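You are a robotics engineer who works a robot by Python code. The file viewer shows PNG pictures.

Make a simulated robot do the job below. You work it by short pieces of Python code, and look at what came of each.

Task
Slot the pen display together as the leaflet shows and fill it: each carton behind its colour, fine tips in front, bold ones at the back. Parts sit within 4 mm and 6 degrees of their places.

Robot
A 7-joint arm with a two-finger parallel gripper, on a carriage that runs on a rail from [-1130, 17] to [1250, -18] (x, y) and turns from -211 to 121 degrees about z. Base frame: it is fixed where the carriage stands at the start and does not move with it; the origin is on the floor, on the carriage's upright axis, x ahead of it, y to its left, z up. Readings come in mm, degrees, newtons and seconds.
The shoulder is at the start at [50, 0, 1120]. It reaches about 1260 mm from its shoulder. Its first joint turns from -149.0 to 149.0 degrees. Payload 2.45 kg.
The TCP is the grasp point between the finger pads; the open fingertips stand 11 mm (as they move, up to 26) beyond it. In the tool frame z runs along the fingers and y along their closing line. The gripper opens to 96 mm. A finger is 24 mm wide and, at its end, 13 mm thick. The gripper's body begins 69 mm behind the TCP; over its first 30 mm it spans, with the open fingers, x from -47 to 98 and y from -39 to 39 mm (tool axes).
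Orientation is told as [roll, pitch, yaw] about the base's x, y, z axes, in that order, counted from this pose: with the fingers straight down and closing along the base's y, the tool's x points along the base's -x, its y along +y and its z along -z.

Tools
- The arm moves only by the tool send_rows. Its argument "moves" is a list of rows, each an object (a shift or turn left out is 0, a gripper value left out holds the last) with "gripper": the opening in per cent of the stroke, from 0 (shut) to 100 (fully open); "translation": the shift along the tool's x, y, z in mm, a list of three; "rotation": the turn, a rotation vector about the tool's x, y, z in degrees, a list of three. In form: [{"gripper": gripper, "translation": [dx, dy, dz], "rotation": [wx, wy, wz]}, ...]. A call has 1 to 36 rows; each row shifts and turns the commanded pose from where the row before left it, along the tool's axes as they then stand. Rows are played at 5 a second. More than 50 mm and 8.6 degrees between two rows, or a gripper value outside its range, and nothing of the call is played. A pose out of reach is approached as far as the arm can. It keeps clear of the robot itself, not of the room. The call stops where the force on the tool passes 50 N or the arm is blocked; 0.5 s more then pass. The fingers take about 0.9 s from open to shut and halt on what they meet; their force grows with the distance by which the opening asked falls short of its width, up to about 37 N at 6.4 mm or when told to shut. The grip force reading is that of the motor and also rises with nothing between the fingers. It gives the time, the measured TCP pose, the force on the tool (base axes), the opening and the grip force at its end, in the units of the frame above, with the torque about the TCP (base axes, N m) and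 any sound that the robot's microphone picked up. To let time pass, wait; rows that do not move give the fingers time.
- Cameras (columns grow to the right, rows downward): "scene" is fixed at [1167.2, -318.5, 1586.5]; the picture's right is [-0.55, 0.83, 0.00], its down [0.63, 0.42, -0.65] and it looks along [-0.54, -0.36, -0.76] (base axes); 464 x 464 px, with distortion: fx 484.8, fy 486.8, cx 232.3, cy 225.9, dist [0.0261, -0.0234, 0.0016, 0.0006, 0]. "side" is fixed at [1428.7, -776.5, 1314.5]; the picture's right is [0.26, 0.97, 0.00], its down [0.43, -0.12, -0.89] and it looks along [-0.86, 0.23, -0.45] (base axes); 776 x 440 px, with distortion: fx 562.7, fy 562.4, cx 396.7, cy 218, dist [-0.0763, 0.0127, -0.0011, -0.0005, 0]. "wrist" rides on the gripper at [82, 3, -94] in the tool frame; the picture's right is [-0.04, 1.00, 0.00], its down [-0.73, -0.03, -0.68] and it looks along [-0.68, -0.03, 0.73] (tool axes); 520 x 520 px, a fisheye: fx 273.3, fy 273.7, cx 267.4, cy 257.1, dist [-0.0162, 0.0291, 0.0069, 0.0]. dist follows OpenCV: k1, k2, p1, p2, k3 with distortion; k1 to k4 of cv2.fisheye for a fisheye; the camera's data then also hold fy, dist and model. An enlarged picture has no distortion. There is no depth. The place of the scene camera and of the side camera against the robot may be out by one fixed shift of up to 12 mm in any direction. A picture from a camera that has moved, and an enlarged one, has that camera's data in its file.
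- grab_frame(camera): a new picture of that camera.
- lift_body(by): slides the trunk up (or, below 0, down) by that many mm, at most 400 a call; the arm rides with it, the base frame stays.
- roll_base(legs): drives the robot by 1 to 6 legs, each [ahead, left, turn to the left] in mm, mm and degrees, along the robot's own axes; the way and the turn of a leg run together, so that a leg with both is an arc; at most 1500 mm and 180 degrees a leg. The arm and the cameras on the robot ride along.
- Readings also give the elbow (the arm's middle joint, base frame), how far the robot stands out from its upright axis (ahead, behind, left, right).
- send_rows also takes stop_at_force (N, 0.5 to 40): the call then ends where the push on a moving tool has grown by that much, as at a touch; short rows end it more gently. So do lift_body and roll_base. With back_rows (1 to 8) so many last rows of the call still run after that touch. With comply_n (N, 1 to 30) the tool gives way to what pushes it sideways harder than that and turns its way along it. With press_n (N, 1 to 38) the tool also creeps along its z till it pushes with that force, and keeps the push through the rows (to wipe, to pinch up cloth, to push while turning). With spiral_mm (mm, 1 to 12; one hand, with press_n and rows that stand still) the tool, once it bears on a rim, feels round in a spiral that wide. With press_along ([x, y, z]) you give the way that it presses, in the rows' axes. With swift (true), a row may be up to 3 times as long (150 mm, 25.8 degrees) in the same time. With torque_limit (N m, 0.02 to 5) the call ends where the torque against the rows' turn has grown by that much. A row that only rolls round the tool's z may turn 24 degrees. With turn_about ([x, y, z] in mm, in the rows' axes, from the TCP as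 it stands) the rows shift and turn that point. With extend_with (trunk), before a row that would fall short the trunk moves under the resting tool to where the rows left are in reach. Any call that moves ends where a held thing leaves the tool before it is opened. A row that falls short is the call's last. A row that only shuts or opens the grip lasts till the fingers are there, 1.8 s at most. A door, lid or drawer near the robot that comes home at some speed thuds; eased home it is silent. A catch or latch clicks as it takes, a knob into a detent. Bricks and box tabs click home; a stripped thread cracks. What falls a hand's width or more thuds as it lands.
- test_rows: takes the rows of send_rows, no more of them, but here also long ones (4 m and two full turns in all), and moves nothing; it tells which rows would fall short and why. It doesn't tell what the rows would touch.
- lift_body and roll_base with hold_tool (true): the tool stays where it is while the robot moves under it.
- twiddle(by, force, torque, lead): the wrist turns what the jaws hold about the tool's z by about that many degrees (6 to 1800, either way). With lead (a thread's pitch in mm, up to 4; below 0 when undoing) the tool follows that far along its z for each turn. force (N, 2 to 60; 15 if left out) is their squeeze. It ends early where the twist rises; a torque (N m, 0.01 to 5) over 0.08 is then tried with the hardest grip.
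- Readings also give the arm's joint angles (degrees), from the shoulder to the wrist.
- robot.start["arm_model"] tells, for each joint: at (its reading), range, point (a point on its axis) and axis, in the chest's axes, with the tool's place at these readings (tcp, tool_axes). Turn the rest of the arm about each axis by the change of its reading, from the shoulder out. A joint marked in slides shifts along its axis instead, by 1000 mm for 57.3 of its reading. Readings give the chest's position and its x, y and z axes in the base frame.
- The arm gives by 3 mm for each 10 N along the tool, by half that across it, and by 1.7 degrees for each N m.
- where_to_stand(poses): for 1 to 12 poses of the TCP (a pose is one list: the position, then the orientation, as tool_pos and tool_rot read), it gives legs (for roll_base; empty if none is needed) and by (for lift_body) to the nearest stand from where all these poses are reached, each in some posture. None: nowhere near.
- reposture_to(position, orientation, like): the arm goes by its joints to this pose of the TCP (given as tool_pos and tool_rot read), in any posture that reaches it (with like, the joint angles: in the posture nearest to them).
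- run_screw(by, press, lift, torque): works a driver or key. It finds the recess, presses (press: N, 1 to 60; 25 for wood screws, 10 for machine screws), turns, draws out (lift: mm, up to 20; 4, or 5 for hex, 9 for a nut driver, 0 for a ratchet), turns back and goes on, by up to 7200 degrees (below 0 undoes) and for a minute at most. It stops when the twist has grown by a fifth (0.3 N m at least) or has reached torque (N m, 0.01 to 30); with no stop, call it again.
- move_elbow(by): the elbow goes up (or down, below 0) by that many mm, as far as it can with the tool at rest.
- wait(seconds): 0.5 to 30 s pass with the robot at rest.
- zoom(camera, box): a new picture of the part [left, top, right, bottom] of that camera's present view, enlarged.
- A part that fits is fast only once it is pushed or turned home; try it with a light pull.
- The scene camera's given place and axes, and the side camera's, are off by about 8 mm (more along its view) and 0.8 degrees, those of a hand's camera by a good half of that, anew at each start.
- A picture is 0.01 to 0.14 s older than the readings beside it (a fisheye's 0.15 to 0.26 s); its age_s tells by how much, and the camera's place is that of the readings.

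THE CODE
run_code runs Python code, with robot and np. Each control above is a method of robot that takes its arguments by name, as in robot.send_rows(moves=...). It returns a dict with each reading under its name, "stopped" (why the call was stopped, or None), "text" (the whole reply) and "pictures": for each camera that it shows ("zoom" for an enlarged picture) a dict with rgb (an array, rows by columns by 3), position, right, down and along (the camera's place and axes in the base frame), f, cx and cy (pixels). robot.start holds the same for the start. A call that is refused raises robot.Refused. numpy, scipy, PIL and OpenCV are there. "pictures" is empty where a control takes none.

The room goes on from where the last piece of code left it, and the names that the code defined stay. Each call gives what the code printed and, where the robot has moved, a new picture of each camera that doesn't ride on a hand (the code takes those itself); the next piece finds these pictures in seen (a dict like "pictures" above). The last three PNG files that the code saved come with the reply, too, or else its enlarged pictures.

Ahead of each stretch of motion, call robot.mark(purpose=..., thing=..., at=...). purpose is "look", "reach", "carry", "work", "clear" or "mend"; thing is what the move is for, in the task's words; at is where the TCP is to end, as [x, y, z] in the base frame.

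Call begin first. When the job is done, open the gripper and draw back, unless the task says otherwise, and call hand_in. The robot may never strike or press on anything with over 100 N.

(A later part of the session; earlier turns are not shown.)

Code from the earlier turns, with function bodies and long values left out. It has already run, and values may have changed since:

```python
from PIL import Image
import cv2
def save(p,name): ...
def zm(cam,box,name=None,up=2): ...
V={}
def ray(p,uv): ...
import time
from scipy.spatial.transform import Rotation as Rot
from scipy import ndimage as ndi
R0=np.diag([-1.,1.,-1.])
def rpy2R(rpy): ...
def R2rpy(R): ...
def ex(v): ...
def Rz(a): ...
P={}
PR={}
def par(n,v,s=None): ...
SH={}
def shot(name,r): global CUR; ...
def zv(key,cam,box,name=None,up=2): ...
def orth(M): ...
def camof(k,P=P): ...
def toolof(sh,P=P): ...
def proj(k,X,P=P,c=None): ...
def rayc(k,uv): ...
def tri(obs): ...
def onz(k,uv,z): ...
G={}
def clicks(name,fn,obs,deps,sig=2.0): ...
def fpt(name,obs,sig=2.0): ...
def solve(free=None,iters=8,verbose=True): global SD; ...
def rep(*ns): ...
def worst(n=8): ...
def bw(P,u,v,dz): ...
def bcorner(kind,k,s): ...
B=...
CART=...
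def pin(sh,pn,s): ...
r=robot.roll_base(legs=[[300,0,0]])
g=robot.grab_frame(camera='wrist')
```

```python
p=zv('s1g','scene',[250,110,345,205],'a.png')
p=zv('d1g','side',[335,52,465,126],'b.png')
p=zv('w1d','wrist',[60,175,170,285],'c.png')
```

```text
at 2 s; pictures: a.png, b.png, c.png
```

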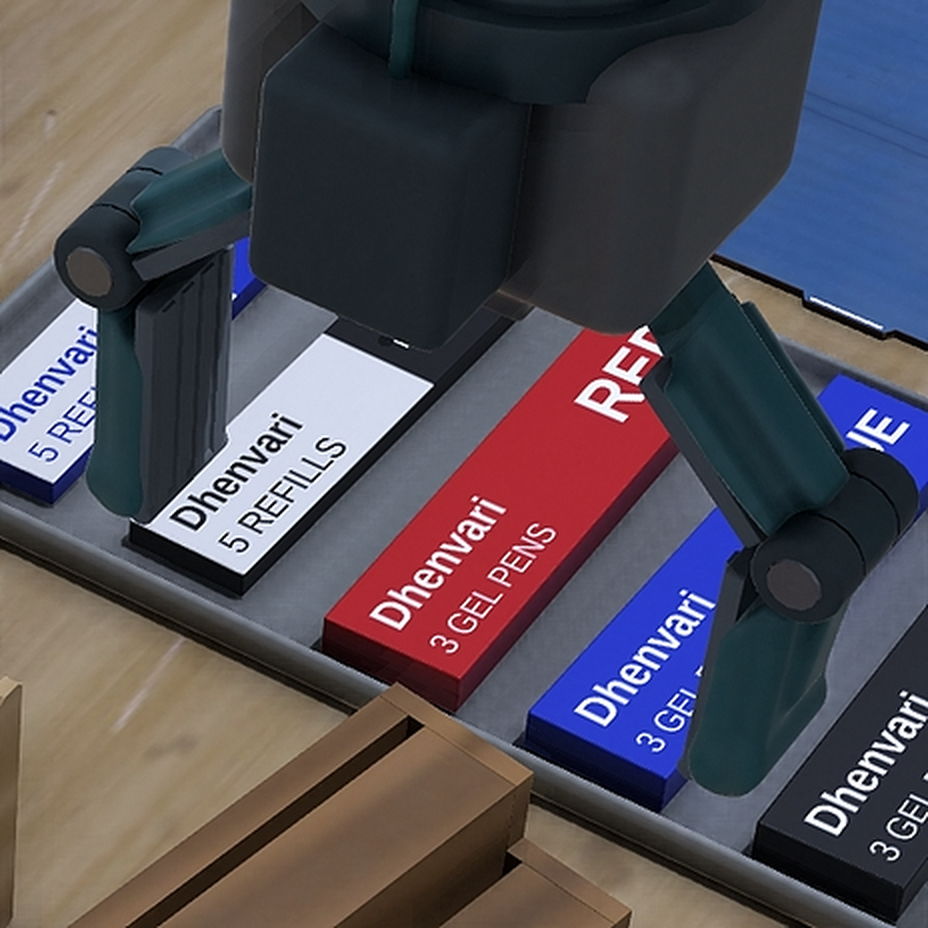

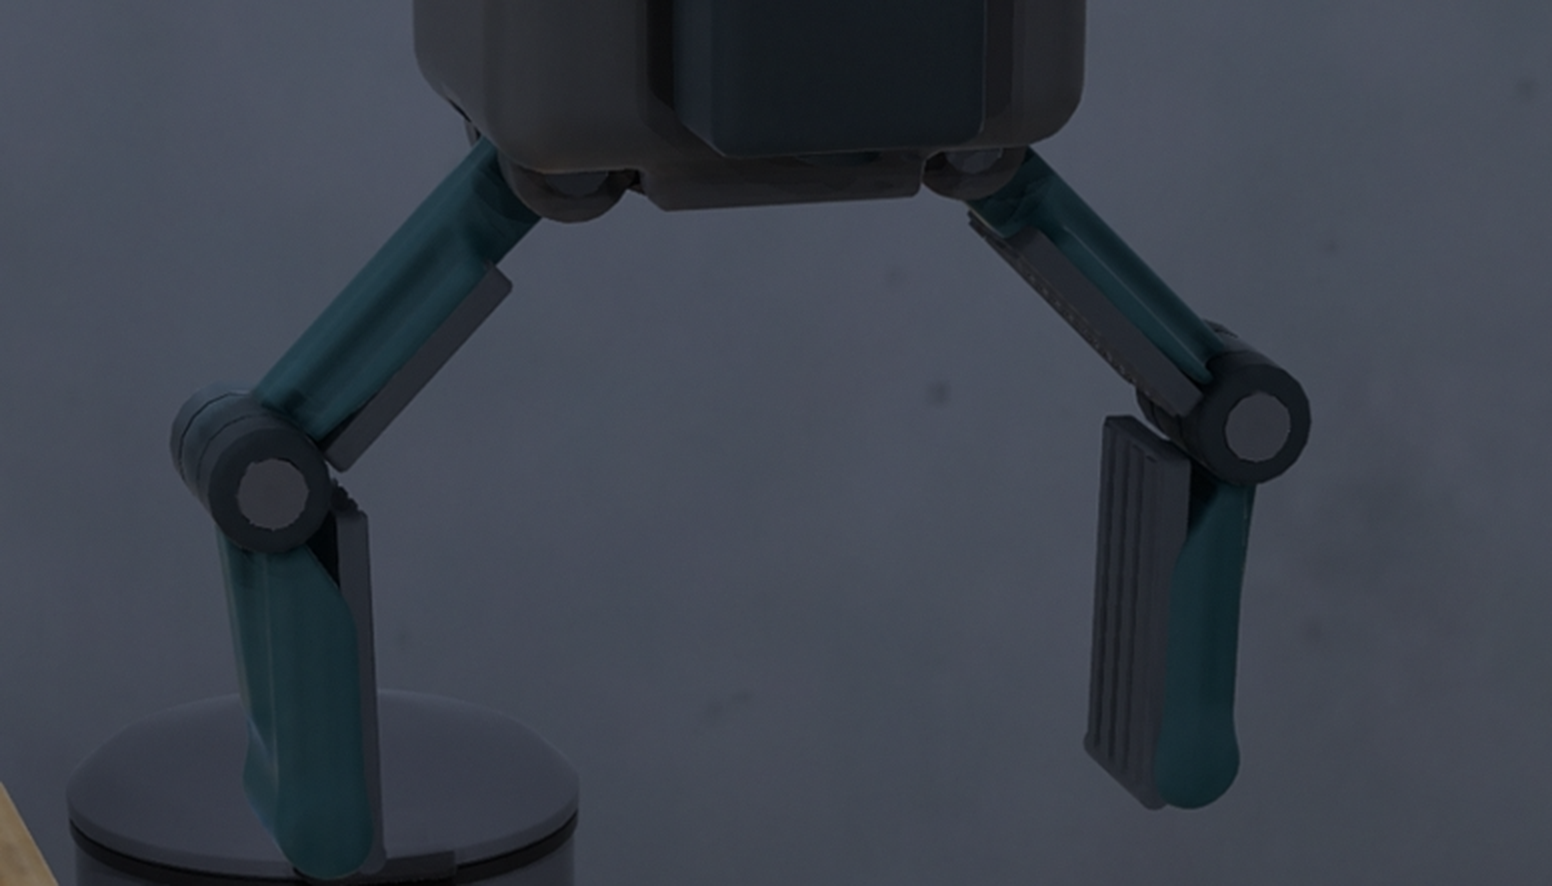

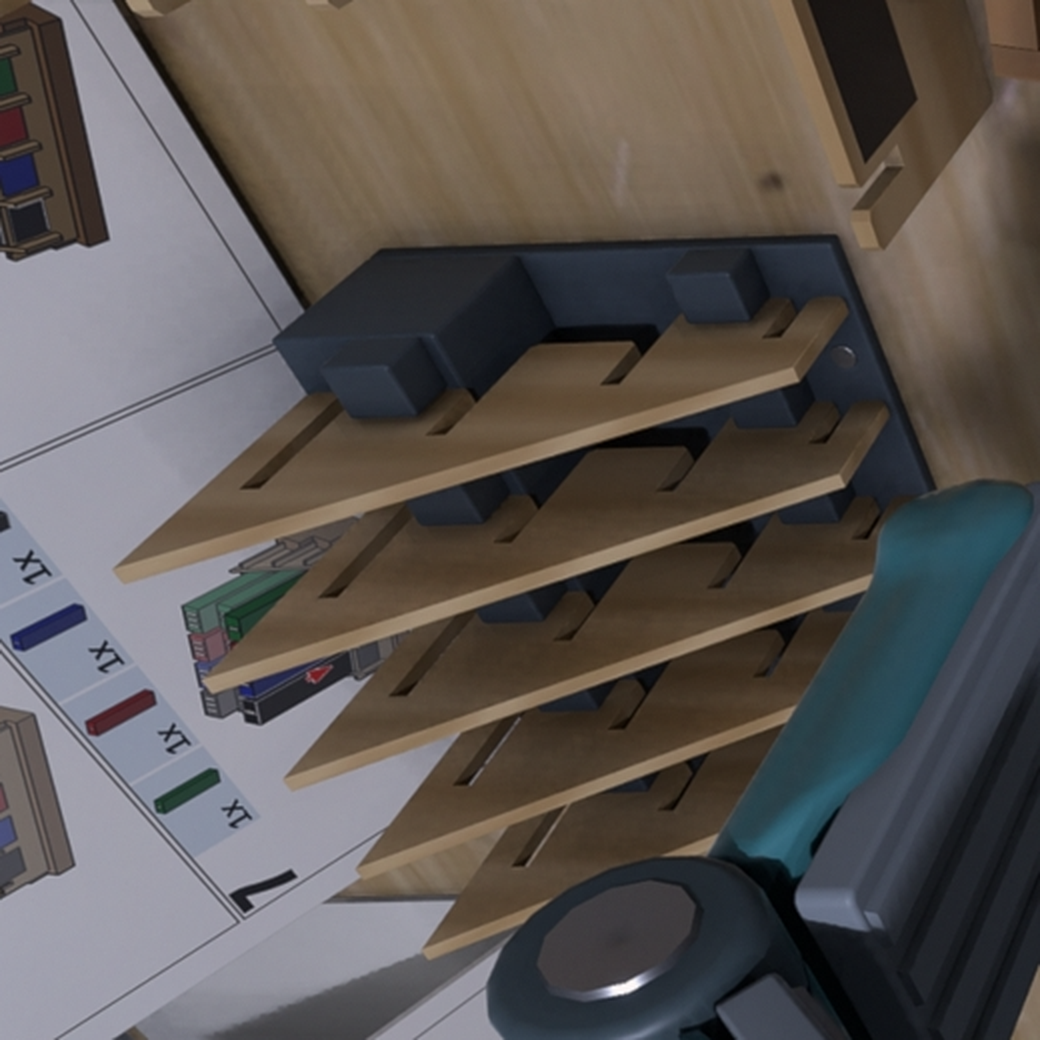

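```python
def camR(p): return orth(np.array([p['right'],p['down'],p['along']]).T)
RC=R0.T@camR(V['w0b']); CN=np.array([82.,3,-94])
LOG=[]
def toolfromcam(p):
    Rt=camR(p)@RC.T; return np.array(p['position'])-Rt@CN,Rt
def shot(name,r,p=None):
    global CUR,LASTW
    if p is None: p=robot.grab_frame(camera='wrist')['pictures']['wrist']; LASTW=p
    t,Rt=toolfromcam(p); SH[name]=(t,Rt,r['finger_gap']); par('shot_'+name,[0]*6,[.45,.45,.45,.04,.04,.04]); CUR=name
    tp=np.array(r['tool_pos'],float); LOG.append((name,tp-t,np.array(r['tool_rot'])-R2rpy(Rt)))
    G['rd_'+name]=(lambda P:(t+P['shot_'+name][:3]-tp)/0.7,{'shot_'+name})
    return t,Rt
print(shot('0',robot.start,V['w0b'])); print(shot('1',r,V['w1b'])); print(LOG)
clicks('pinL1',pin('1','pin96',-1),[('s1g',(88,271)),('d1g',(273,494))],['pin96','shot_1'])
clicks('pinR1',pin('1','pin96',1),[('s1g',(793,585)),('d1g',(1257,427))],['pin96','shot_1'])
for key,o in {('back',0,-1):[('w1w',(876,310))],('front',0,-1):[('w1w',(1000,339))],('front',1,-1):[('w1b',(586,7))],('front',2,-1):[('w1b',(727,72))],('front',3,-1):[('w1b',(780,111))],
 ('front',0,1):[('w1b',(467,1001))],('front',1,1):[('w1b',(563,990))],('front',2,1):[('w1b',(650,981))],('gf',1,-1):[('w1b',(465,26))],('gf',2,-1):[('w1b',(615,89))],('gf',3,-1):[('w1b',(742,142))],
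 ('gb',0,1):[('w1b',(374,972))],('gf',0,1):[('w1b',(388,974))],('gf',1,1):[('w1b',(492,965))],('gf',2,1):[('w1b',(583,956))],('gb',0,-1):[('w1w',(907,348))],('gf',0,-1):[('w1w',(921,352))]}.items():
    B[key]=B[key]+o; clicks('B%s%d%d'%key,bcorner(*key),B[key],['bpose','bdim'])
CW={'black1':(476,476),'green3':(704,469),'red1':(306,666),'blue3':(508,661),'black2':(710,656),'green2':(353,812),'green1':(533,808),'red3':(714,804),'black3':(389,930),'red2':(553,927),'blue1':(717,924)}
for n,(a,b) in CART.items(): fpt('c_'+n,[('sc',a),('dc',b)]+([('w1c',CW[n])] if n in CW else []),1.5)
for i,(a,b,c) in enumerate([((437,67),(460,76),(120,574)),((349,140),(448,147),(207,686)),((260,213),(436,224),(289,782)),((168,290),(424,305),(362,871)),((72,371),(410,396),(427,954))]): fpt('dt%d'%i,[('sd',a),('dd',b),('w1d',c)],3)
fpt('rivet',[('sw',(577,598)),('dw',(573,507)),('w1w',(752,703))])
fpt('rivet2',[('sd',(764,560)),('w1d',(843,356))])
solve();worst();rep('scene','side','wrist','shot_0','shot_1','bpose','bdim','pin96','w1f','w1n','w2f','w2n','w3f','w3n','wff','wfn','dt0','dt4',*['c_'+n for n in CART])
```

```text
(array([ 361.7, -550.7, 1077. ]), array([[-1., -0., -0.],
       [ 0.,  1., -0.],
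       [-0.,  0., -1.]]))
(array([ 653.05368218, -559.72233606, 1076.39835853]), array([[-0.99996238,  0.00858314, -0.00124983],
       [ 0.00858339,  0.99996314, -0.00019796],
       [ 0.00124808, -0.00020869, -0.9999992 ]]))
[('0', array([ 1.5, -1. ,  0.3]), array([0.1, 0. , 0. ])), ('1', array([-0.35368218, -0.17766394,  1.20164147]), array([-0.08804322,  0.02849011, -0.10820158]))]
cost 56.0 it 7
[(1.16, 'rd_0'), (1.15, 'c_black3'), (1.04, 'c_blue2'), (0.98, 'c_green3'), (0.88, 'c_blue3'), (0.76, 'Bgf2-1'), (0.76, 'rd_1'), (0.69, 'Bfront11')]
scene [-2.61 -6.47 -5.11 -0.04 -0.75 -0.84] +- [2.2  1.95 3.35 0.11 0.13 0.08]
side [-3.39 -2.56 -3.91 -0.53  0.69  0.2 ] +- [2.79 1.9  3.02 0.07 0.11 0.1 ]
wrist [ 1.92  0.12 -1.42  0.17  0.01  0.13] +- [1.73 0.59 2.68 0.07 0.12 0.13]
shot_0 [ 0.3  -0.3   0.06 -0.01  0.    0.01] +- [0.39 0.36 0.32 0.04 0.04 0.04]
shot_1 [-0.07 -0.01  0.34  0.01  0.   -0.01] +- [0.37 0.35 0.32 0.04 0.04 0.04]
bpose [ 584.26 -658.59  -10.94  852.86] +- [1.74 0.62 0.11 2.79]
bdim [106.3  100.28   2.31  30.49  20.04  10.77  10.79] +- [0.24 0.23 0.08 0.1  0.13 0.23 0.27]
pin96 [-14.08  61.15 -31.29] +- [1.64 0.2  2.7 ]
w1f [ 470.18 -865.09  856.34] +- [1.9  1.1  2.92]
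w1n [ 662.52 -868.35  857.09] +- [2.3  1.22 3.06]
w2f [ 470.7  -833.28  856.2 ] +- [1.89 1.04 2.91]
w2n [ 663.11 -836.55  857.21] +- [2.27 1.15 3.05]
w3f [ 471.55 -801.49  856.07] +- [1.88 0.98 2.9 ]
w3n [ 663.54 -804.55  857.13] +- [2.24 1.08 3.04]
wff [ 525.61 -720.29  850.94] +- [2.4  0.98 3.1 ]
wfn [ 717.06 -726.55  851.33] +- [2.14 0.94 3.01]
dt0 [ 766.11 -888.48  887.32] +- [1.94 1.18 2.88]
dt4 [ 886.38 -890.9   887.31] +- [2.07 1.26 2.88]
c_blue2 [ 765.78 -664.77  927.95] +- [1.95 0.77 2.86]
c_red1 [ 829.32 -665.55  928.03] +- [1.85 0.73 2.77]
c_green2 [ 891.08 -666.46  928.19] +- [1.91 0.8  2.77]
c_black3 [ 952.14 -667.67  928.11] +- [1.99 0.88 2.78]
c_black1 [ 768.39 -612.32  928.17] +- [1.79 0.63 2.77]
c_blue3 [ 829.55 -613.56  928.51] +- [1.84 0.69 2.77]
c_green1 [ 891.88 -614.46  927.91] +- [1.9  0.76 2.77]
c_red2 [ 954.25 -615.94  928.03] +- [1.97 0.84 2.78]
c_green3 [ 768.42 -560.6   928.93] +- [1.79 0.61 2.77]
c_black2 [ 831.05 -561.51  927.98] +- [1.84 0.67 2.77]
c_red3 [ 892.8  -562.72  927.78] +- [1.89 0.75 2.77]
c_blue1 [ 954.92 -563.65  927.9 ] +- [1.96 0.82 2.78]
at 2 s; pictures: none, as the robot has not moved
```

```python
p=zv('d1f','side',[250,262,330,335],'a.png')
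p=zv('s1w','scene',[148,178,208,238],'b.png')
p=zv('d1dv','side',[165,345,295,440],'c.png')
```

```text
at 2 s; pictures: a.png, b.png, c.png
```

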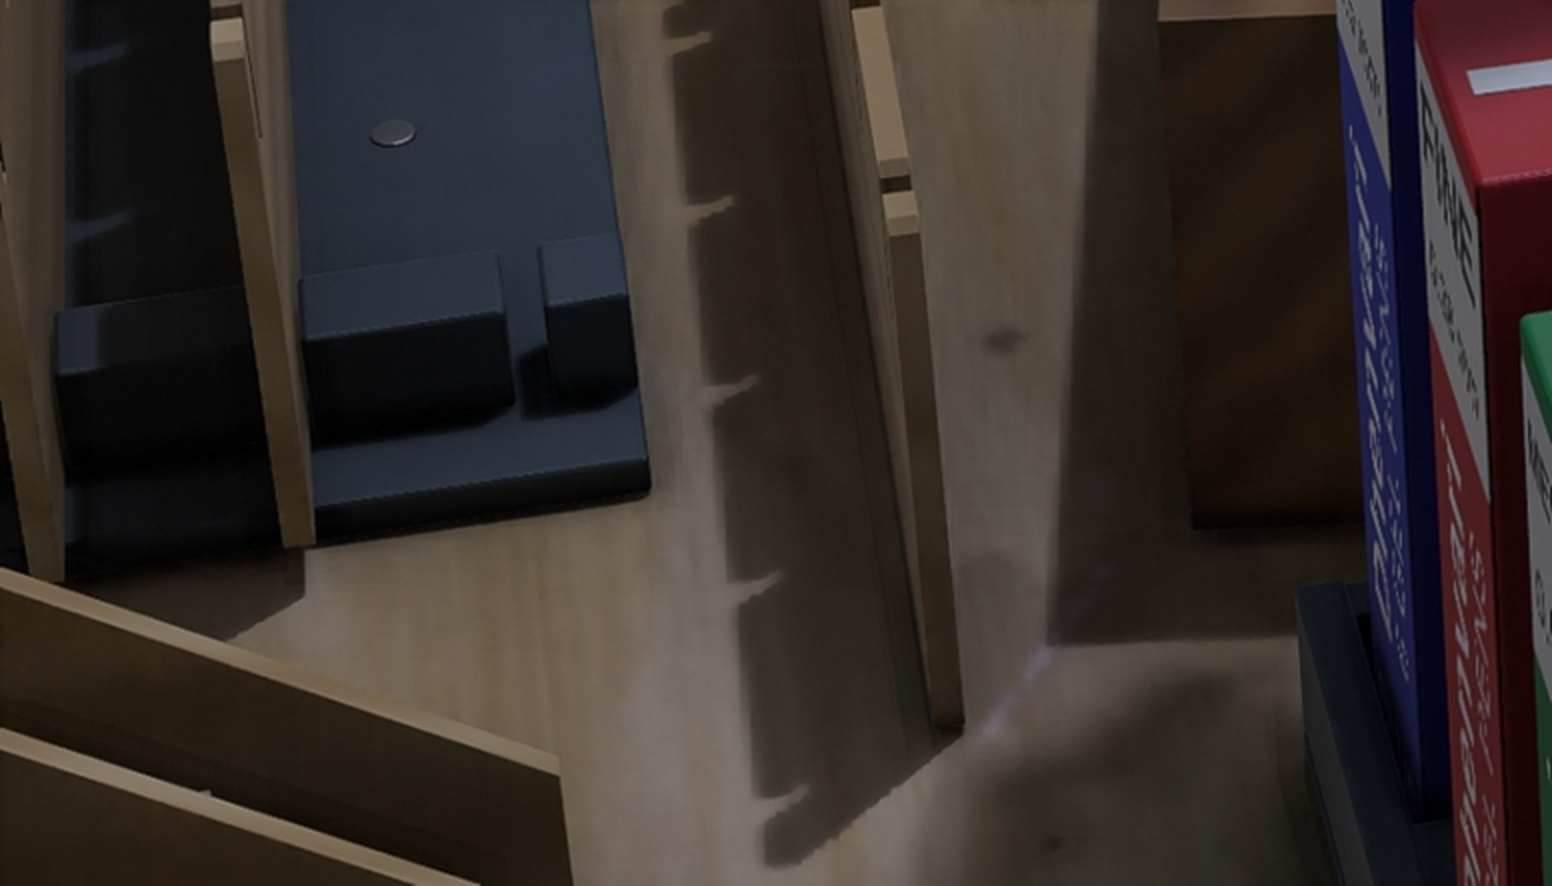

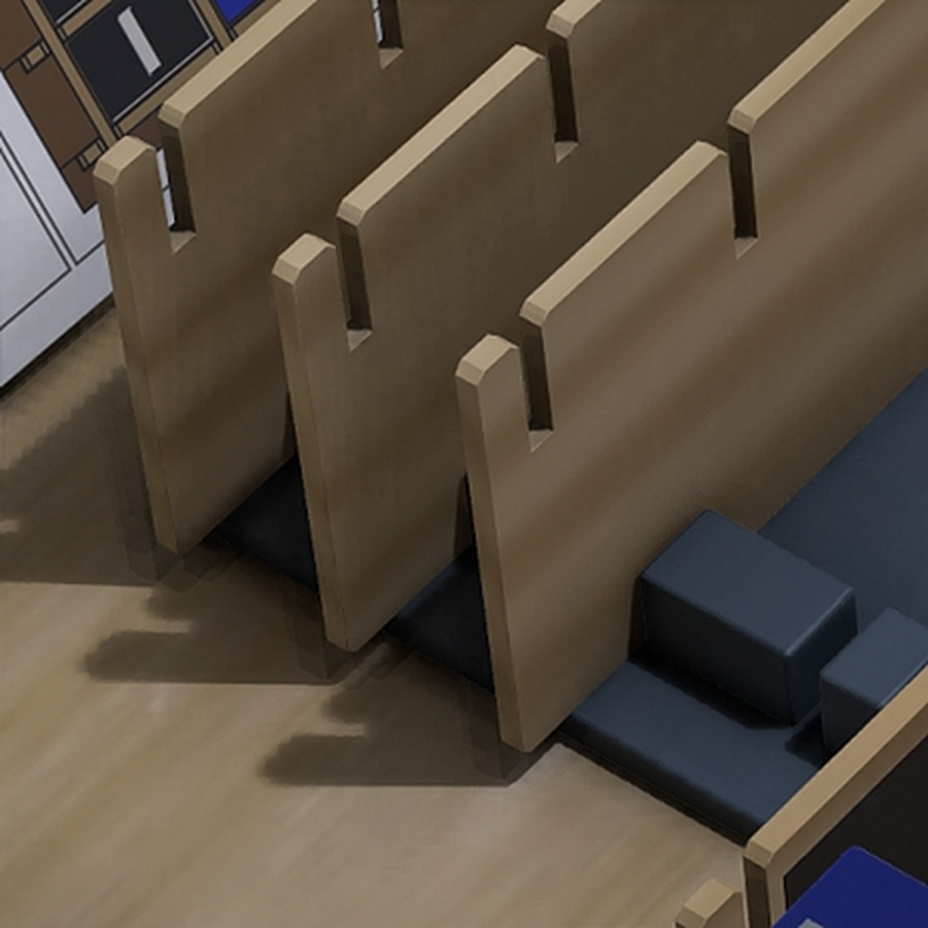

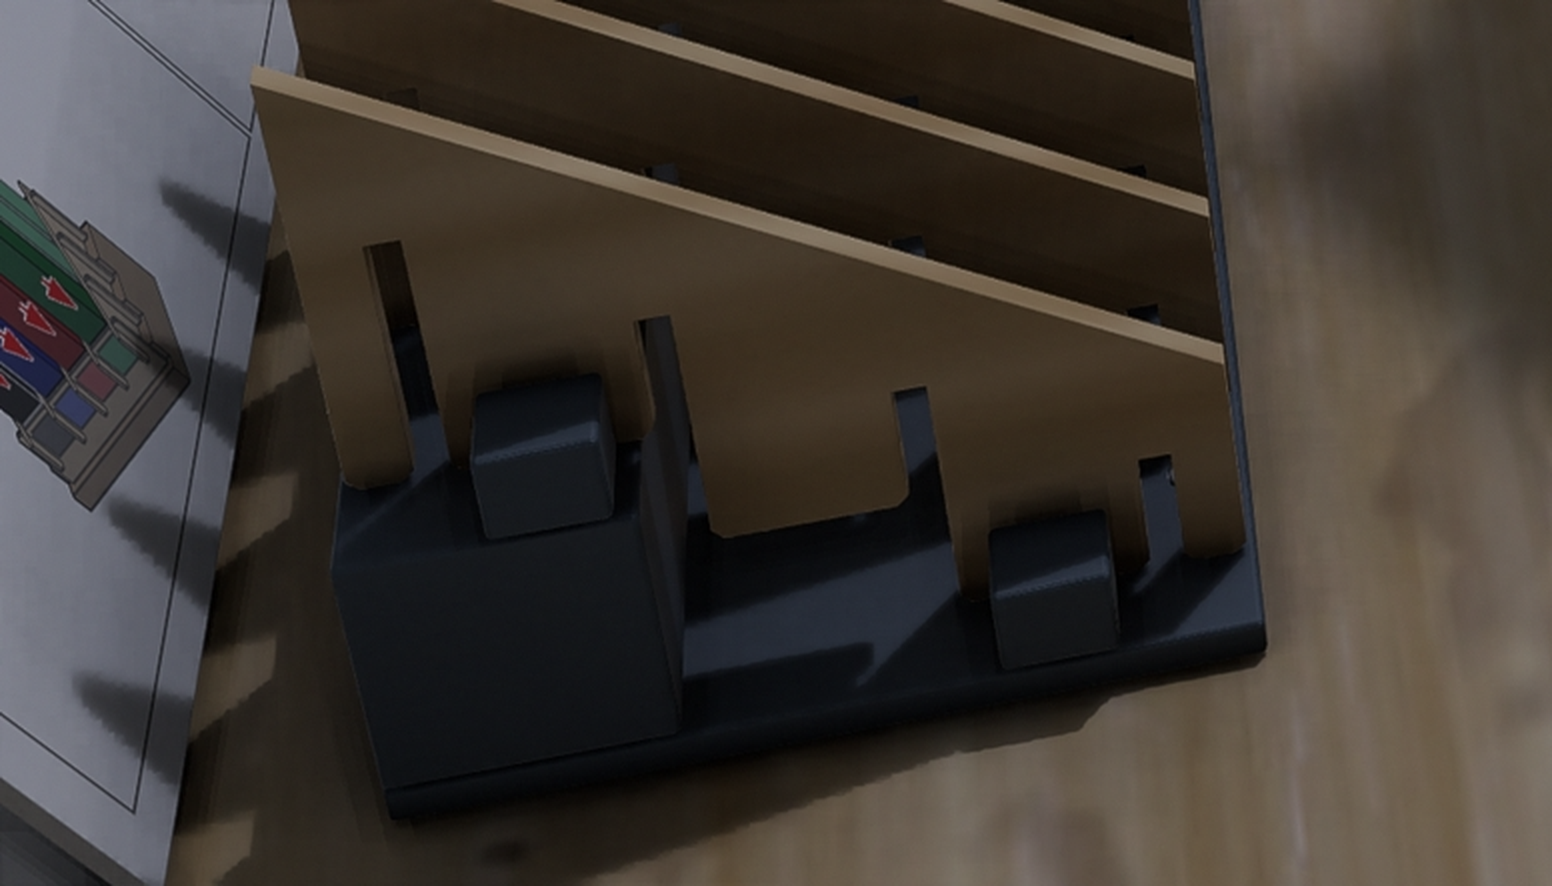

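```python
from PIL import ImageDraw
def frame6(p): # x,y,z,rx,ry,yaw
    return p[:3], Rz(p[5])@ex([p[3],p[4],0])
par('wdim',[100,2,76,45,2.4,18,1.5]) # half len, half thick, height, notch pitch, notch half w, notch depth, chamfer
for n,(a,b) in {'W1':('w1f','w1n'),'W2':('w2f','w2n'),'W3':('w3f','w3n'),'WF':('wff','wfn')}.items():
    c=(P[a]+P[b])/2;d=P[b]-P[a]
    par(n,[*c,0,0,np.degrees(np.arctan2(d[1],d[0]))],[5,5,5,2,0.05,3])
def wl(P,n,pts):
    o,R=frame6(P[n]); return o+np.array(pts,float)@R.T
def wall_segs(P,n):
    hl,ht,h,pt,nw,nd,c=P['wdim'];S=[]
    xs=[-hl]+[v for j in range(-2,3) for v in (j*pt-nw,j*pt+nw)]+[hl]
    for s in (-1,1):
        for i in range(1,5): S.append([[xs[2*i]+c,s*ht,0],[xs[2*i+1]-c,s*ht,0]])
        for e in (-1,1): S.append([[e*hl,s*ht,-c],[e*hl,s*ht,-h+c]])
        S.append([[-hl+c,s*ht,-h],[hl-c,s*ht,-h]])
        for j in range(1,11): S.append([[xs[j],s*ht,-c],[xs[j],s*ht,-nd]])
    return wl(P,n,S)
def wall_boxes(n):
    hl,ht,h,pt,nw,nd,c=P['wdim'];o,R=frame6(P[n])
    xs=[-hl]+[v for j in range(-2,3) for v in (j*pt-nw,j*pt+nw)]+[hl]
    return [(o,R,np.array([-hl,-ht,-h]),np.array([hl,ht,-nd]))]+[(o,R,np.array([xs[2*i],-ht,-nd-1]),np.array([xs[2*i+1],ht,0])) for i in range(6)]
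def base_segs(P,n='bpose'):
    L,gl,gw,pt,rs,vb,vf=P['bdim'];S=[]
    S.append([[-L,-vb,0],[L,-vb,0]]);S.append([[-gl,-gw,0],[gl,-gw,0]])
    for k in range(4):
        f=(k+1)*pt-gw if k<3 else 3*pt+vf; b=-vb if k==0 else k*pt-gw
        S.append([[-gl,k*pt+gw,-k*rs],[gl,k*pt+gw,-k*rs]]); S.append([[-L,f,-k*rs],[L,f,-k*rs]])
        for s in(-1,1):
            S.append([[s*L,b,-k*rs],[s*L,f,-k*rs]]); S.append([[s*gl,k*pt-gw,-k*rs],[s*gl,k*pt+gw,-k*rs]])
    x,y,a,z=P[n]; return np.array([x,y,z])+np.array(S)@Rz(a).T
def base_boxes():
    L,gl,gw,pt,rs,vb,vf=P['bdim'];x,y,a,z=P['bpose'];o=np.array([x,y,z]);R=Rz(a)
    return [(o,R,np.array([-L,-vb,-80]),np.array([L,(k+1)*pt-gw if k<3 else 3*pt+vf,-k*rs])) for k in range(4)]
def cart_boxes(names=None):
    return [(P['c_'+n].copy(),Rz(-1),np.array([-19.5,-13,-150]),np.array([19.5,13,0])) for n in (CART if names is None else names)]
def hidden(o,X,boxes,eps=0.25):
    h=np.zeros(len(X),bool)
    for c,R,lo,hi in boxes:
        a=(X-c)@R;d=(o-c)@R-a;d[np.abs(d)<1e-9]=1e-9
        t1=(lo+eps-a)/d;t2=(hi-eps-a)/d
        tn=np.minimum(t1,t2).max(1);tf=np.maximum(t1,t2).min(1)
        h|=(tf>np.maximum(tn,0))&(tn<1)
    return h
def gimg(k):
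    p=V[k]
    if 'g' not in p: p['g']=ndi.gaussian_filter(p['rgb'].astype(np.float32),(0.7,0.7,0))
    return p['g']
def measure(k,S,boxes,win=3.0,thr=2.0,mask=None):
    # returns list of (seg index, observed pixel)
    p=V[k];up=p['up'];g=gimg(k);o,R=camof(k);out=[]
    for i,(A,Bq) in enumerate(S):
        if ((A-o)@R)[2]<20 or ((Bq-o)@R)[2]<20: continue
        a,b=(proj(k,np.array([A,Bq]))+.5)/up-.5;Lp=np.linalg.norm(b-a)
        if Lp<7: continue
        n=int(np.clip(Lp/25,1,40));d=(b-a)/Lp;nr=np.array([-d[1],d[0]])
        for j in range(n):
            ts=(j+np.linspace(.2,.8,7))/n;X=A+np.outer(ts,Bq-A)
            if hidden(o,X,boxes).any(): continue
            q=(proj(k,X)+.5)/up-.5
            if (q<win+2).any() or (q[:,0]>g.shape[1]-win-3).any() or (q[:,1]>g.shape[0]-win-3).any(): continue
            if mask is not None and mask(k,X): continue
            of=np.arange(-win-.5,win+.51,.25);Q=q[:,None,:]+of[None,:,None]*nr
            pr=np.stack([ndi.map_coordinates(g[...,c],[Q[...,1],Q[...,0]],order=1).mean(0) for c in range(3)],1)
            gr=np.linalg.norm(pr[4:]-pr[:-4],axis=1);oc=of[2:-2];m=int(gr.argmax())
            if m<2 or m>len(gr)-3 or gr[m]<thr: continue
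            lo=m
            while lo>0 and gr[lo-1]>.6*gr[m]: lo-=1
            hi=m
            while hi<len(gr)-1 and gr[hi+1]>.6*gr[m]: hi+=1
            w=gr[lo:hi+1]-.6*gr[m];e=(w*oc[lo:hi+1]).sum()/w.sum()
            out.append((i,(q.mean(0)+e*nr+.5)*up-.5))
    return out
EO={}
def edges(name,segfn,k,deps,boxes,win=3,sig=1.2,thr=2.0,mask=None,sel=None):
    S=segfn(P);m=measure(k,S,boxes,win,thr,mask)
    if sel is not None: m=[x for x in m if sel(x[0],x[1])]
    G.pop(name+'@'+k,None);EO.pop(name+'@'+k,None)
    if not m: return 0
    ii=np.array([a for a,b in m]);uv=np.array([b for a,b in m])
    d=set(deps)|{V[k]['cam']}
    if V[k]['cam']=='wrist': d.add('shot_'+V[k]['shot'])
    def f(P):
        q=proj(k,segfn(P),P)[ii];t=q[:,1]-q[:,0];t/=np.linalg.norm(t,axis=1)[:,None];e=uv-q[:,0]
        return (t[:,0]*e[:,1]-t[:,1]*e[:,0])/sig
    G[name+'@'+k]=(f,d);EO[name+'@'+k]=uv;return len(m)
def show(k,Ss,name='a.png',pts=True,crop=None,scale=1):
    p=V[k];up=p['up'];im=Image.fromarray(p['rgb']).resize((p['rgb'].shape[1]*up*scale,p['rgb'].shape[0]*up*scale),Image.LANCZOS);dr=ImageDraw.Draw(im);o,R=camof(k)
    for S in Ss:
        for s in S:
            if (((s-o)@R)[:,2]<10).any(): continue
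            q=(proj(k,s)+.5)*scale-.5;dr.line([tuple(q[0]),tuple(q[1])],fill=(0,255,255))
    if pts:
        for n,uv in EO.items():
            if n.endswith('@'+k):
                for u in (uv+.5)*scale-.5: dr.ellipse([u[0]-1.5,u[1]-1.5,u[0]+1.5,u[1]+1.5],fill=(255,0,0))
    if crop: im=im.crop([c*scale for c in crop])
    im.save(name)
# initial clicks for the wall dims
def wp(n,f): return lambda P: wl(P,n,f(*P['wdim']))
clicks('k1',wp('W3',lambda hl,ht,h,pt,nw,nd,c:[hl,ht,-c]),[('s1w',(476,386)),('d1f',(243,56))],['W3','wdim'])
clicks('k2',wp('W3',lambda hl,ht,h,pt,nw,nd,c:[hl,-ht,-c]),[('s1w',(456,374)),('d1f',(214,59))],['W3','wdim'])
clicks('k3',wp('W3',lambda hl,ht,h,pt,nw,nd,c:[hl,ht,-h+c]),[('s1w',(521,750)),('d1f',(314,545))],['W3','wdim'],3)
clicks('k4',wp('W3',lambda hl,ht,h,pt,nw,nd,c:[2*pt+nw,ht,-nd]),[('s1w',(532,451))],['W3','wdim'])
clicks('k5',wp('W3',lambda hl,ht,h,pt,nw,nd,c:[2*pt-nw,ht,-nd]),[('s1w',(554,429))],['W3','wdim'])
clicks('k6',wp('W3',lambda hl,ht,h,pt,nw,nd,c:[pt+nw,ht,-nd]),[('s1w',(738,257))],['W3','wdim'])
clicks('k7',wp('W3',lambda hl,ht,h,pt,nw,nd,c:[pt-nw,ht,-nd]),[('s1w',(759,238))],['W3','wdim'])
clicks('k8',wp('W3',lambda hl,ht,h,pt,nw,nd,c:[hl-c,ht,0]),[('s1w',(483,368))],['W3','wdim'])
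for n,(a,b) in {'W1':('w1f','w1n'),'W2':('w2f','w2n'),'W3':('w3f','w3n'),'WF':('wff','wfn')}.items():
    G['tie'+n]=((lambda n,a,b:lambda P:(wl(P,n,[[-(P['wdim'][0]+2*P['wdim'][3]+P['wdim'][4])/2,0,0],[(P['wdim'][0]+2*P['wdim'][3]+P['wdim'][4])/2,0,0]])-[P[a],P[b]]).ravel()/0.7)(n,a,b),{n,a,b,'wdim'})
PR['wdim']=(P['wdim'].copy(),np.array([5,1,10,3,1,5,.3]))
solve();rep('wdim','W1','W2','W3','WF');worst()
WN=['W1','W2','W3','WF']
show('sw',[wall_segs(P,n) for n in WN],'a.png');show('dw',[wall_segs(P,n) for n in WN]+[base_segs(P)],'b.png')
```

```text
cost 61.0 it 7
wdim [100.5    1.77  78.62  44.56   2.35  22.44   1.6 ] +- [0.39 0.12 0.57 0.2  0.16 0.41 0.18]
W1 [ 566.27 -866.77  856.66    0.     -0.     -1.02] +- [1.63 1.09 2.   2.   0.05 0.39]
W2 [ 566.78 -834.98  856.61    0.     -0.     -1.03] +- [1.62 1.04 1.99 2.   0.05 0.39]
W3 [ 567.45 -802.88  856.89   -0.02   -0.     -1.  ] +- [1.49 0.87 1.9  0.28 0.05 0.23]
WF [ 621.31 -723.46  851.12   -0.     -0.     -1.87] +- [1.73 0.93 2.04 2.   0.05 0.39]
[(1.18, 'c_black3'), (1.15, 'rd_0'), (1.07, 'c_blue2'), (0.99, 'c_green3'), (0.9, 'c_blue3'), (0.8, 'rd_1'), (0.77, 'Bgf2-1'), (0.7, 'Bfront11')]
at 2 s; pictures: a.png, b.png
```

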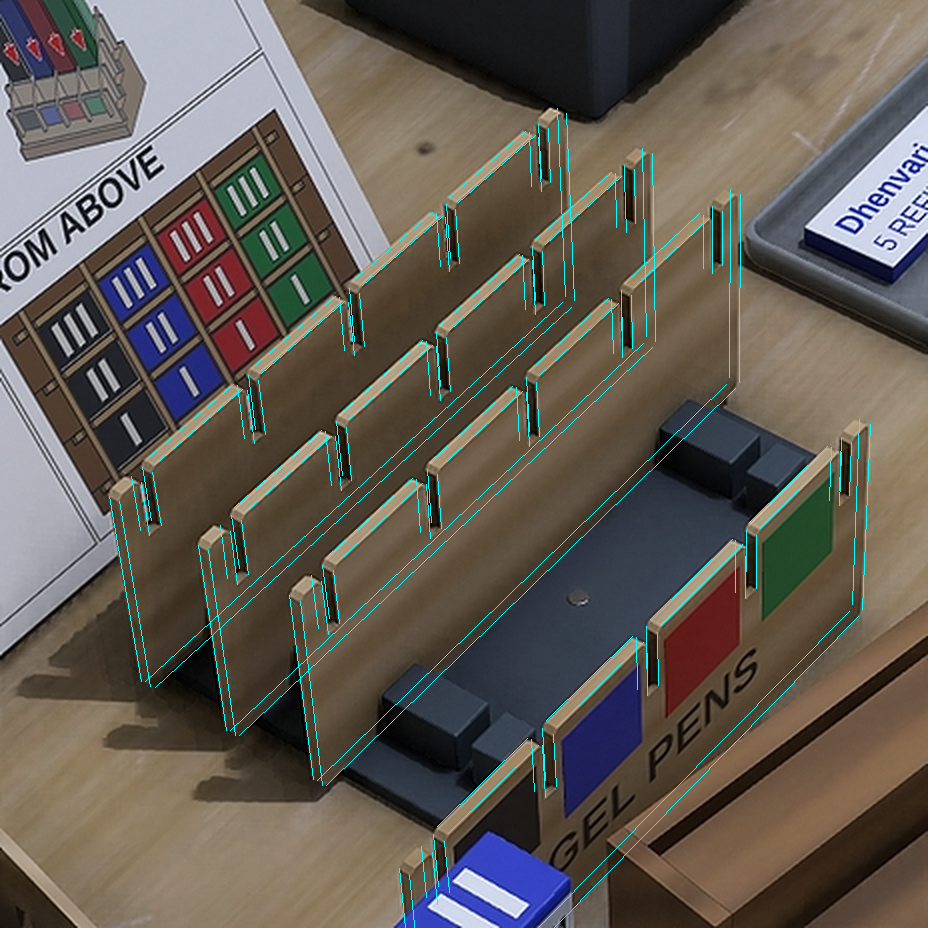

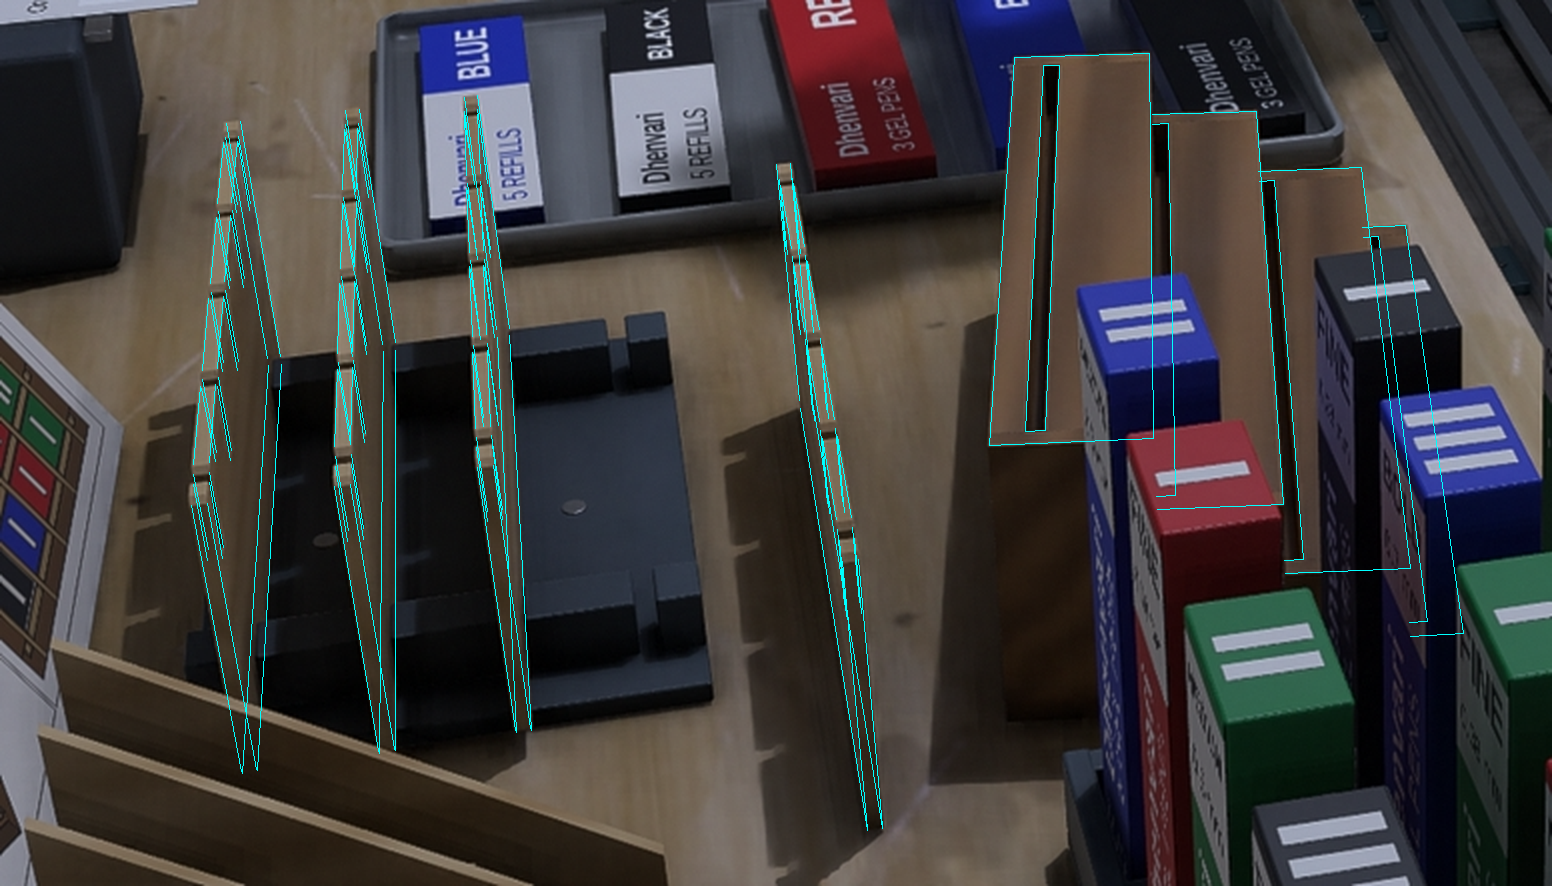

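```python
def onplane(k,uv,p0,n):
    o,d=rayc(k,uv); return o+d*((np.array(p0)-o)@n)/(d@n)
Rr=Rz(-1.1);p0=P['dt4']+Rr@[1.8,0,0]
for uv in [(251,84),(1223,362),(1243,545),(364,246),(400,241),(633,321),(669,316),(892,392),(927,387),(1139,459),(1170,455),(355,488),(405,483),(450,465),(645,438),(720,537),(900,507),(965,598),(1148,568),(1190,557),(1238,550),(341,478)]:
    print(uv,((onplane('d1dv',uv,p0,Rr[:,0])-p0)@Rr).round(1))
```

```text
(251, 84) [-0.  -0.4  0.4]
(1223, 362) [ -0.  113.  -73.4]
(1243, 545) [  -0.   112.6 -107.6]
(364, 246) [  0.    8.3 -28.3]
(400, 241) [  0.   12.7 -28.5]
(633, 321) [  0.   38.7 -48.3]
(669, 316) [  0.   43.2 -48.5]
(892, 392) [ -0.   69.4 -68.3]
(927, 387) [ -0.   74.  -68.5]
(1139, 459) [  0.  100.1 -88.2]
(1170, 455) [  0.  104.3 -88.5]
(355, 488) [ -0.    0.6 -68.4]
(405, 483) [  0.    6.8 -69.1]
(450, 465) [ -0.   12.7 -67.4]
(645, 438) [  0.   37.3 -68.7]
(720, 537) [ -0.   44.3 -88.5]
(900, 507) [  0.  68. -89.]
(965, 598) [   0.    74.5 -107.8]
(1148, 568) [   0.    99.3 -108.5]
(1190, 557) [   0.   105.2 -108. ]
(1238, 550) [   0.   111.8 -108.3]
(341, 478) [ -0.   -0.8 -66.3]
at 2 s; pictures: none, as the robot has not moved
```

```python
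par('ddim',[56.5,1.8,2.25,28.4,68.5,0.656],[2,.3,.5,2,2,.02]) # half len, half thick, slot half w, slot top, first bottom, slope ; origin: top back level, middle of the length
DN=['D%d'%i for i in range(5)]
for i,n in enumerate(DN):
    c=P['dt%d'%i]+Rz(-1.1)@[0,56.5,0]; par(n,[*c,0,0,-1.1],[3,3,3,0.1,2,2])
def div_segs(P,n):
    hl,ht,sw,st,b0,sl=P['ddim'];pt,rs=P['bdim'][3:5];S=[];c=1.5
    ys=[(k-1.5)*pt for k in range(4)]
    for s in(-1,1):
        x=s*ht
        S.append([[x,-hl,0],[x,hl,-2*hl*sl]]);S.append([[x,-hl,0],[x,-hl,-b0+c]]);S.append([[x,hl,-2*hl*sl],[x,hl,-b0-2*rs+c]])
        for k in range(4):
            zb=-b0-rs*max(0,min(k-1,2));zf=-b0-rs*min(k,2);zt=-st-k*rs
            S.append([[x,ys[k]-sw,zt],[x,ys[k]-sw,zb+c]]);S.append([[x,ys[k]+sw,zt],[x,ys[k]+sw,zf+c]]);S.append([[x,ys[k]-sw,zt],[x,ys[k]+sw,zt]])
            if k<3: S.append([[x,ys[k]+sw+c,zf],[x,ys[k+1]-sw-c,zf]])
    S.append([[-ht,hl,-2*hl*sl],[ht,hl,-2*hl*sl]])
    return wl(P,n,S)
def div_boxes(n):
    hl,ht,sw,st,b0,sl=P['ddim'];pt,rs=P['bdim'][3:5];o,R=frame6(P[n]);Bx=[]
    a=np.degrees(np.arctan(sl));Rs=R@ex([-a,0,0]);Ls=2*hl/np.cos(np.radians(a))
    Bx.append((o+R@[0,-hl,0],Rs,np.array([-ht,11,-17]),np.array([ht,Ls,0])))
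    Bx.append((o+R@[0,-hl,0],Rs,np.array([-ht,3,-4.5]),np.array([ht,Ls,0])))
    ys=[-hl]+[v for k in range(4) for v in((k-1.5)*pt-sw,(k-1.5)*pt+sw)]+[hl]
    for j in range(5):
        Bx.append((o,R,np.array([-ht,ys[2*j],-b0-rs*max(0,min(j-1,2))]),np.array([ht,ys[2*j+1],-(ys[2*j+1]+hl)*sl])))
    return Bx
def dp(n,f): return lambda P: wl(P,n,f(*P['ddim']))
for i,n in enumerate(DN):
    G['tie'+n]=((lambda n,i:lambda P:(wl(P,n,[0,-P['ddim'][0],0])-P['dt%d'%i])/1.0)(n,i),{n,'dt%d'%i,'ddim'})
clicks('kd1',dp('D4',lambda hl,ht,sw,st,b0,sl:[ht,hl,-2*hl*sl]),[('d1dv',(1223,362)),('sd',(468,785))],['D4','ddim'],3)
clicks('kd2',dp('D0',lambda hl,ht,sw,st,b0,sl:[-ht,hl,-2*hl*sl]),[('w1d',(795,367)),('sd',(810,445))],['D0','ddim'],3)
clicks('kd3',dp('D1',lambda hl,ht,sw,st,b0,sl:[-ht,hl,-2*hl*sl]),[('w1d',(840,476)),('sd',(733,524))],['D1','ddim'],3)
clicks('kd4',dp('D2',lambda hl,ht,sw,st,b0,sl:[ht,hl,-2*hl*sl]),[('sd',(640,616))],['D2','ddim'],3)
clicks('kd5',dp('D3',lambda hl,ht,sw,st,b0,sl:[ht,hl,-2*hl*sl]),[('sd',(556,699))],['D3','ddim'],3)
solve()
def allboxes(): return sum([wall_boxes(n) for n in WN],[])+base_boxes()+cart_boxes()+sum([div_boxes(n) for n in DN],[])
def fingermask(k,X):
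    # crude: wrist views, points behind the fingers or body
    if V[k]['cam']!='wrist': return False
    t,R=toolof(V[k]['shot']);g=SH[V[k]['shot']][2]/2;o,_=camof(k)
    bx=[(t,R,np.array([-16,g-1.5,-45]),np.array([16,g+24,27])),(t,R,np.array([-16,-g-24,-45]),np.array([16,-g+1.5,27])),(t,R,np.array([-47,-60,-100]),np.array([40,60,-40]))]
    return hidden(o,X,bx).any()
for rnd,win in enumerate([3,2,2]):
    bx=allboxes()
    for k in ['sb','dw','w0b','w1b','w1w','s1g']: edges('base',base_segs,k,['bpose','bdim'],bx,win,mask=fingermask,sel=(lambda i,uv:uv[1]>690 and uv[0]<630) if k=='s1g' else None)
    for n in WN:
        for k in ['sw','dw','w0w','w1w','s1w','d1f','w1b']: edges(n,(lambda n:lambda P:wall_segs(P,n))(n),k,[n,'wdim'],bx,win,mask=fingermask)
    for n in DN:
        for k in ['sd','dd','w1d','d1dv']: edges(n,(lambda n:lambda P:div_segs(P,n))(n),k,[n,'ddim','bdim'],bx,win,mask=fingermask)
    t0=time.time();solve(iters=3);print(time.time()-t0)
worst();rep('scene','side','wrist','shot_0','shot_1','bpose','bdim','pin96','wdim',*WN,'ddim',*DN)
show('sd',[div_segs(P,n) for n in DN],'a.png');show('w1w',[wall_segs(P,n) for n in WN]+[base_segs(P)],'b.png');show('w0b',[base_segs(P)],'c.png')
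```

```text
cost 63.2 it 7
cost 844.7 it 2
2.5260913372039795
cost 559.5 it 2
1.4862442016601562
cost 544.3 it 2
1.662592887878418
[(1.49, 'c_black3'), (1.37, 'k8'), (1.24, 'c_blue2'), (1.24, 'W3@dw'), (1.16, 'rd_0'), (1.13, 'W2@dw'), (1.1, 'c_green3'), (1.03, 'c_blue3')]
scene [-3.3  -7.25 -4.47 -0.12 -0.73 -0.77] +- [1.43 1.3  1.74 0.05 0.08 0.07]
side [-3.73 -2.66 -4.12 -0.55  0.71  0.16] +- [1.6  1.46 1.37 0.03 0.09 0.06]
wrist [ 2.38 -0.21 -1.11  0.1   0.06  0.19] +- [1.13 0.26 1.21 0.04 0.07 0.08]
shot_0 [ 0.34 -0.3  -0.09  0.    0.01 -0.01] +- [0.37 0.35 0.29 0.03 0.04 0.03]
shot_1 [-0.12  0.01  0.5   0.   -0.01  0.01] +- [0.35 0.33 0.29 0.03 0.04 0.03]
bpose [ 584.18 -658.65  -10.99  852.52] +- [1.   0.4  0.09 1.11]
bdim [106.46 100.44   2.31  30.52  20.    10.96  11.08] +- [0.19 0.18 0.02 0.06 0.06 0.05 0.07]
pin96 [-13.74  61.16 -30.72] +- [1.08 0.16 1.19]
wdim [100.01   1.98  77.68  44.49   2.26  21.79   1.42] +- [0.18 0.01 0.18 0.08 0.03 0.22 0.14]
W1 [ 566.52 -867.12  855.96    0.16   -0.01   -0.99] +- [1.01 0.62 1.1  0.09 0.04 0.09]
W2 [ 567.18 -835.03  856.06    0.21    0.     -0.99] +- [1.   0.58 1.1  0.08 0.04 0.09]
W3 [ 567.78 -802.97  856.08    0.1    -0.01   -0.97] +- [0.99 0.54 1.1  0.07 0.04 0.09]
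WF [ 621.77 -723.24  850.53    0.03    0.05   -1.87] +- [0.98 0.45 1.1  0.07 0.04 0.09]
ddim [56.75  1.98  2.3  28.66 69.04  0.65] +- [0.11 0.02 0.02 0.12 0.21 0.  ]
D0 [ 767.43 -832.38  887.41   -0.03   -0.06   -1.05] +- [0.99 0.64 1.09 0.07 0.11 0.12]
D1 [ 797.44 -832.98  887.47   -0.01   -0.03   -1.04] +- [1.   0.66 1.09 0.07 0.12 0.13]
D2 [ 827.65 -833.48  887.6    -0.04    0.15   -1.11] +- [1.01 0.69 1.09 0.07 0.18 0.15]
D3 [ 857.6  -834.03  887.63   -0.04    0.07   -1.07] +- [1.03 0.71 1.09 0.07 0.17 0.15]
D4 [ 887.49 -834.51  887.58    0.03   -0.1    -1.  ] +- [1.04 0.74 1.09 0.06 0.15 0.14]
at 2 s; pictures: a.png, b.png, c.png
```

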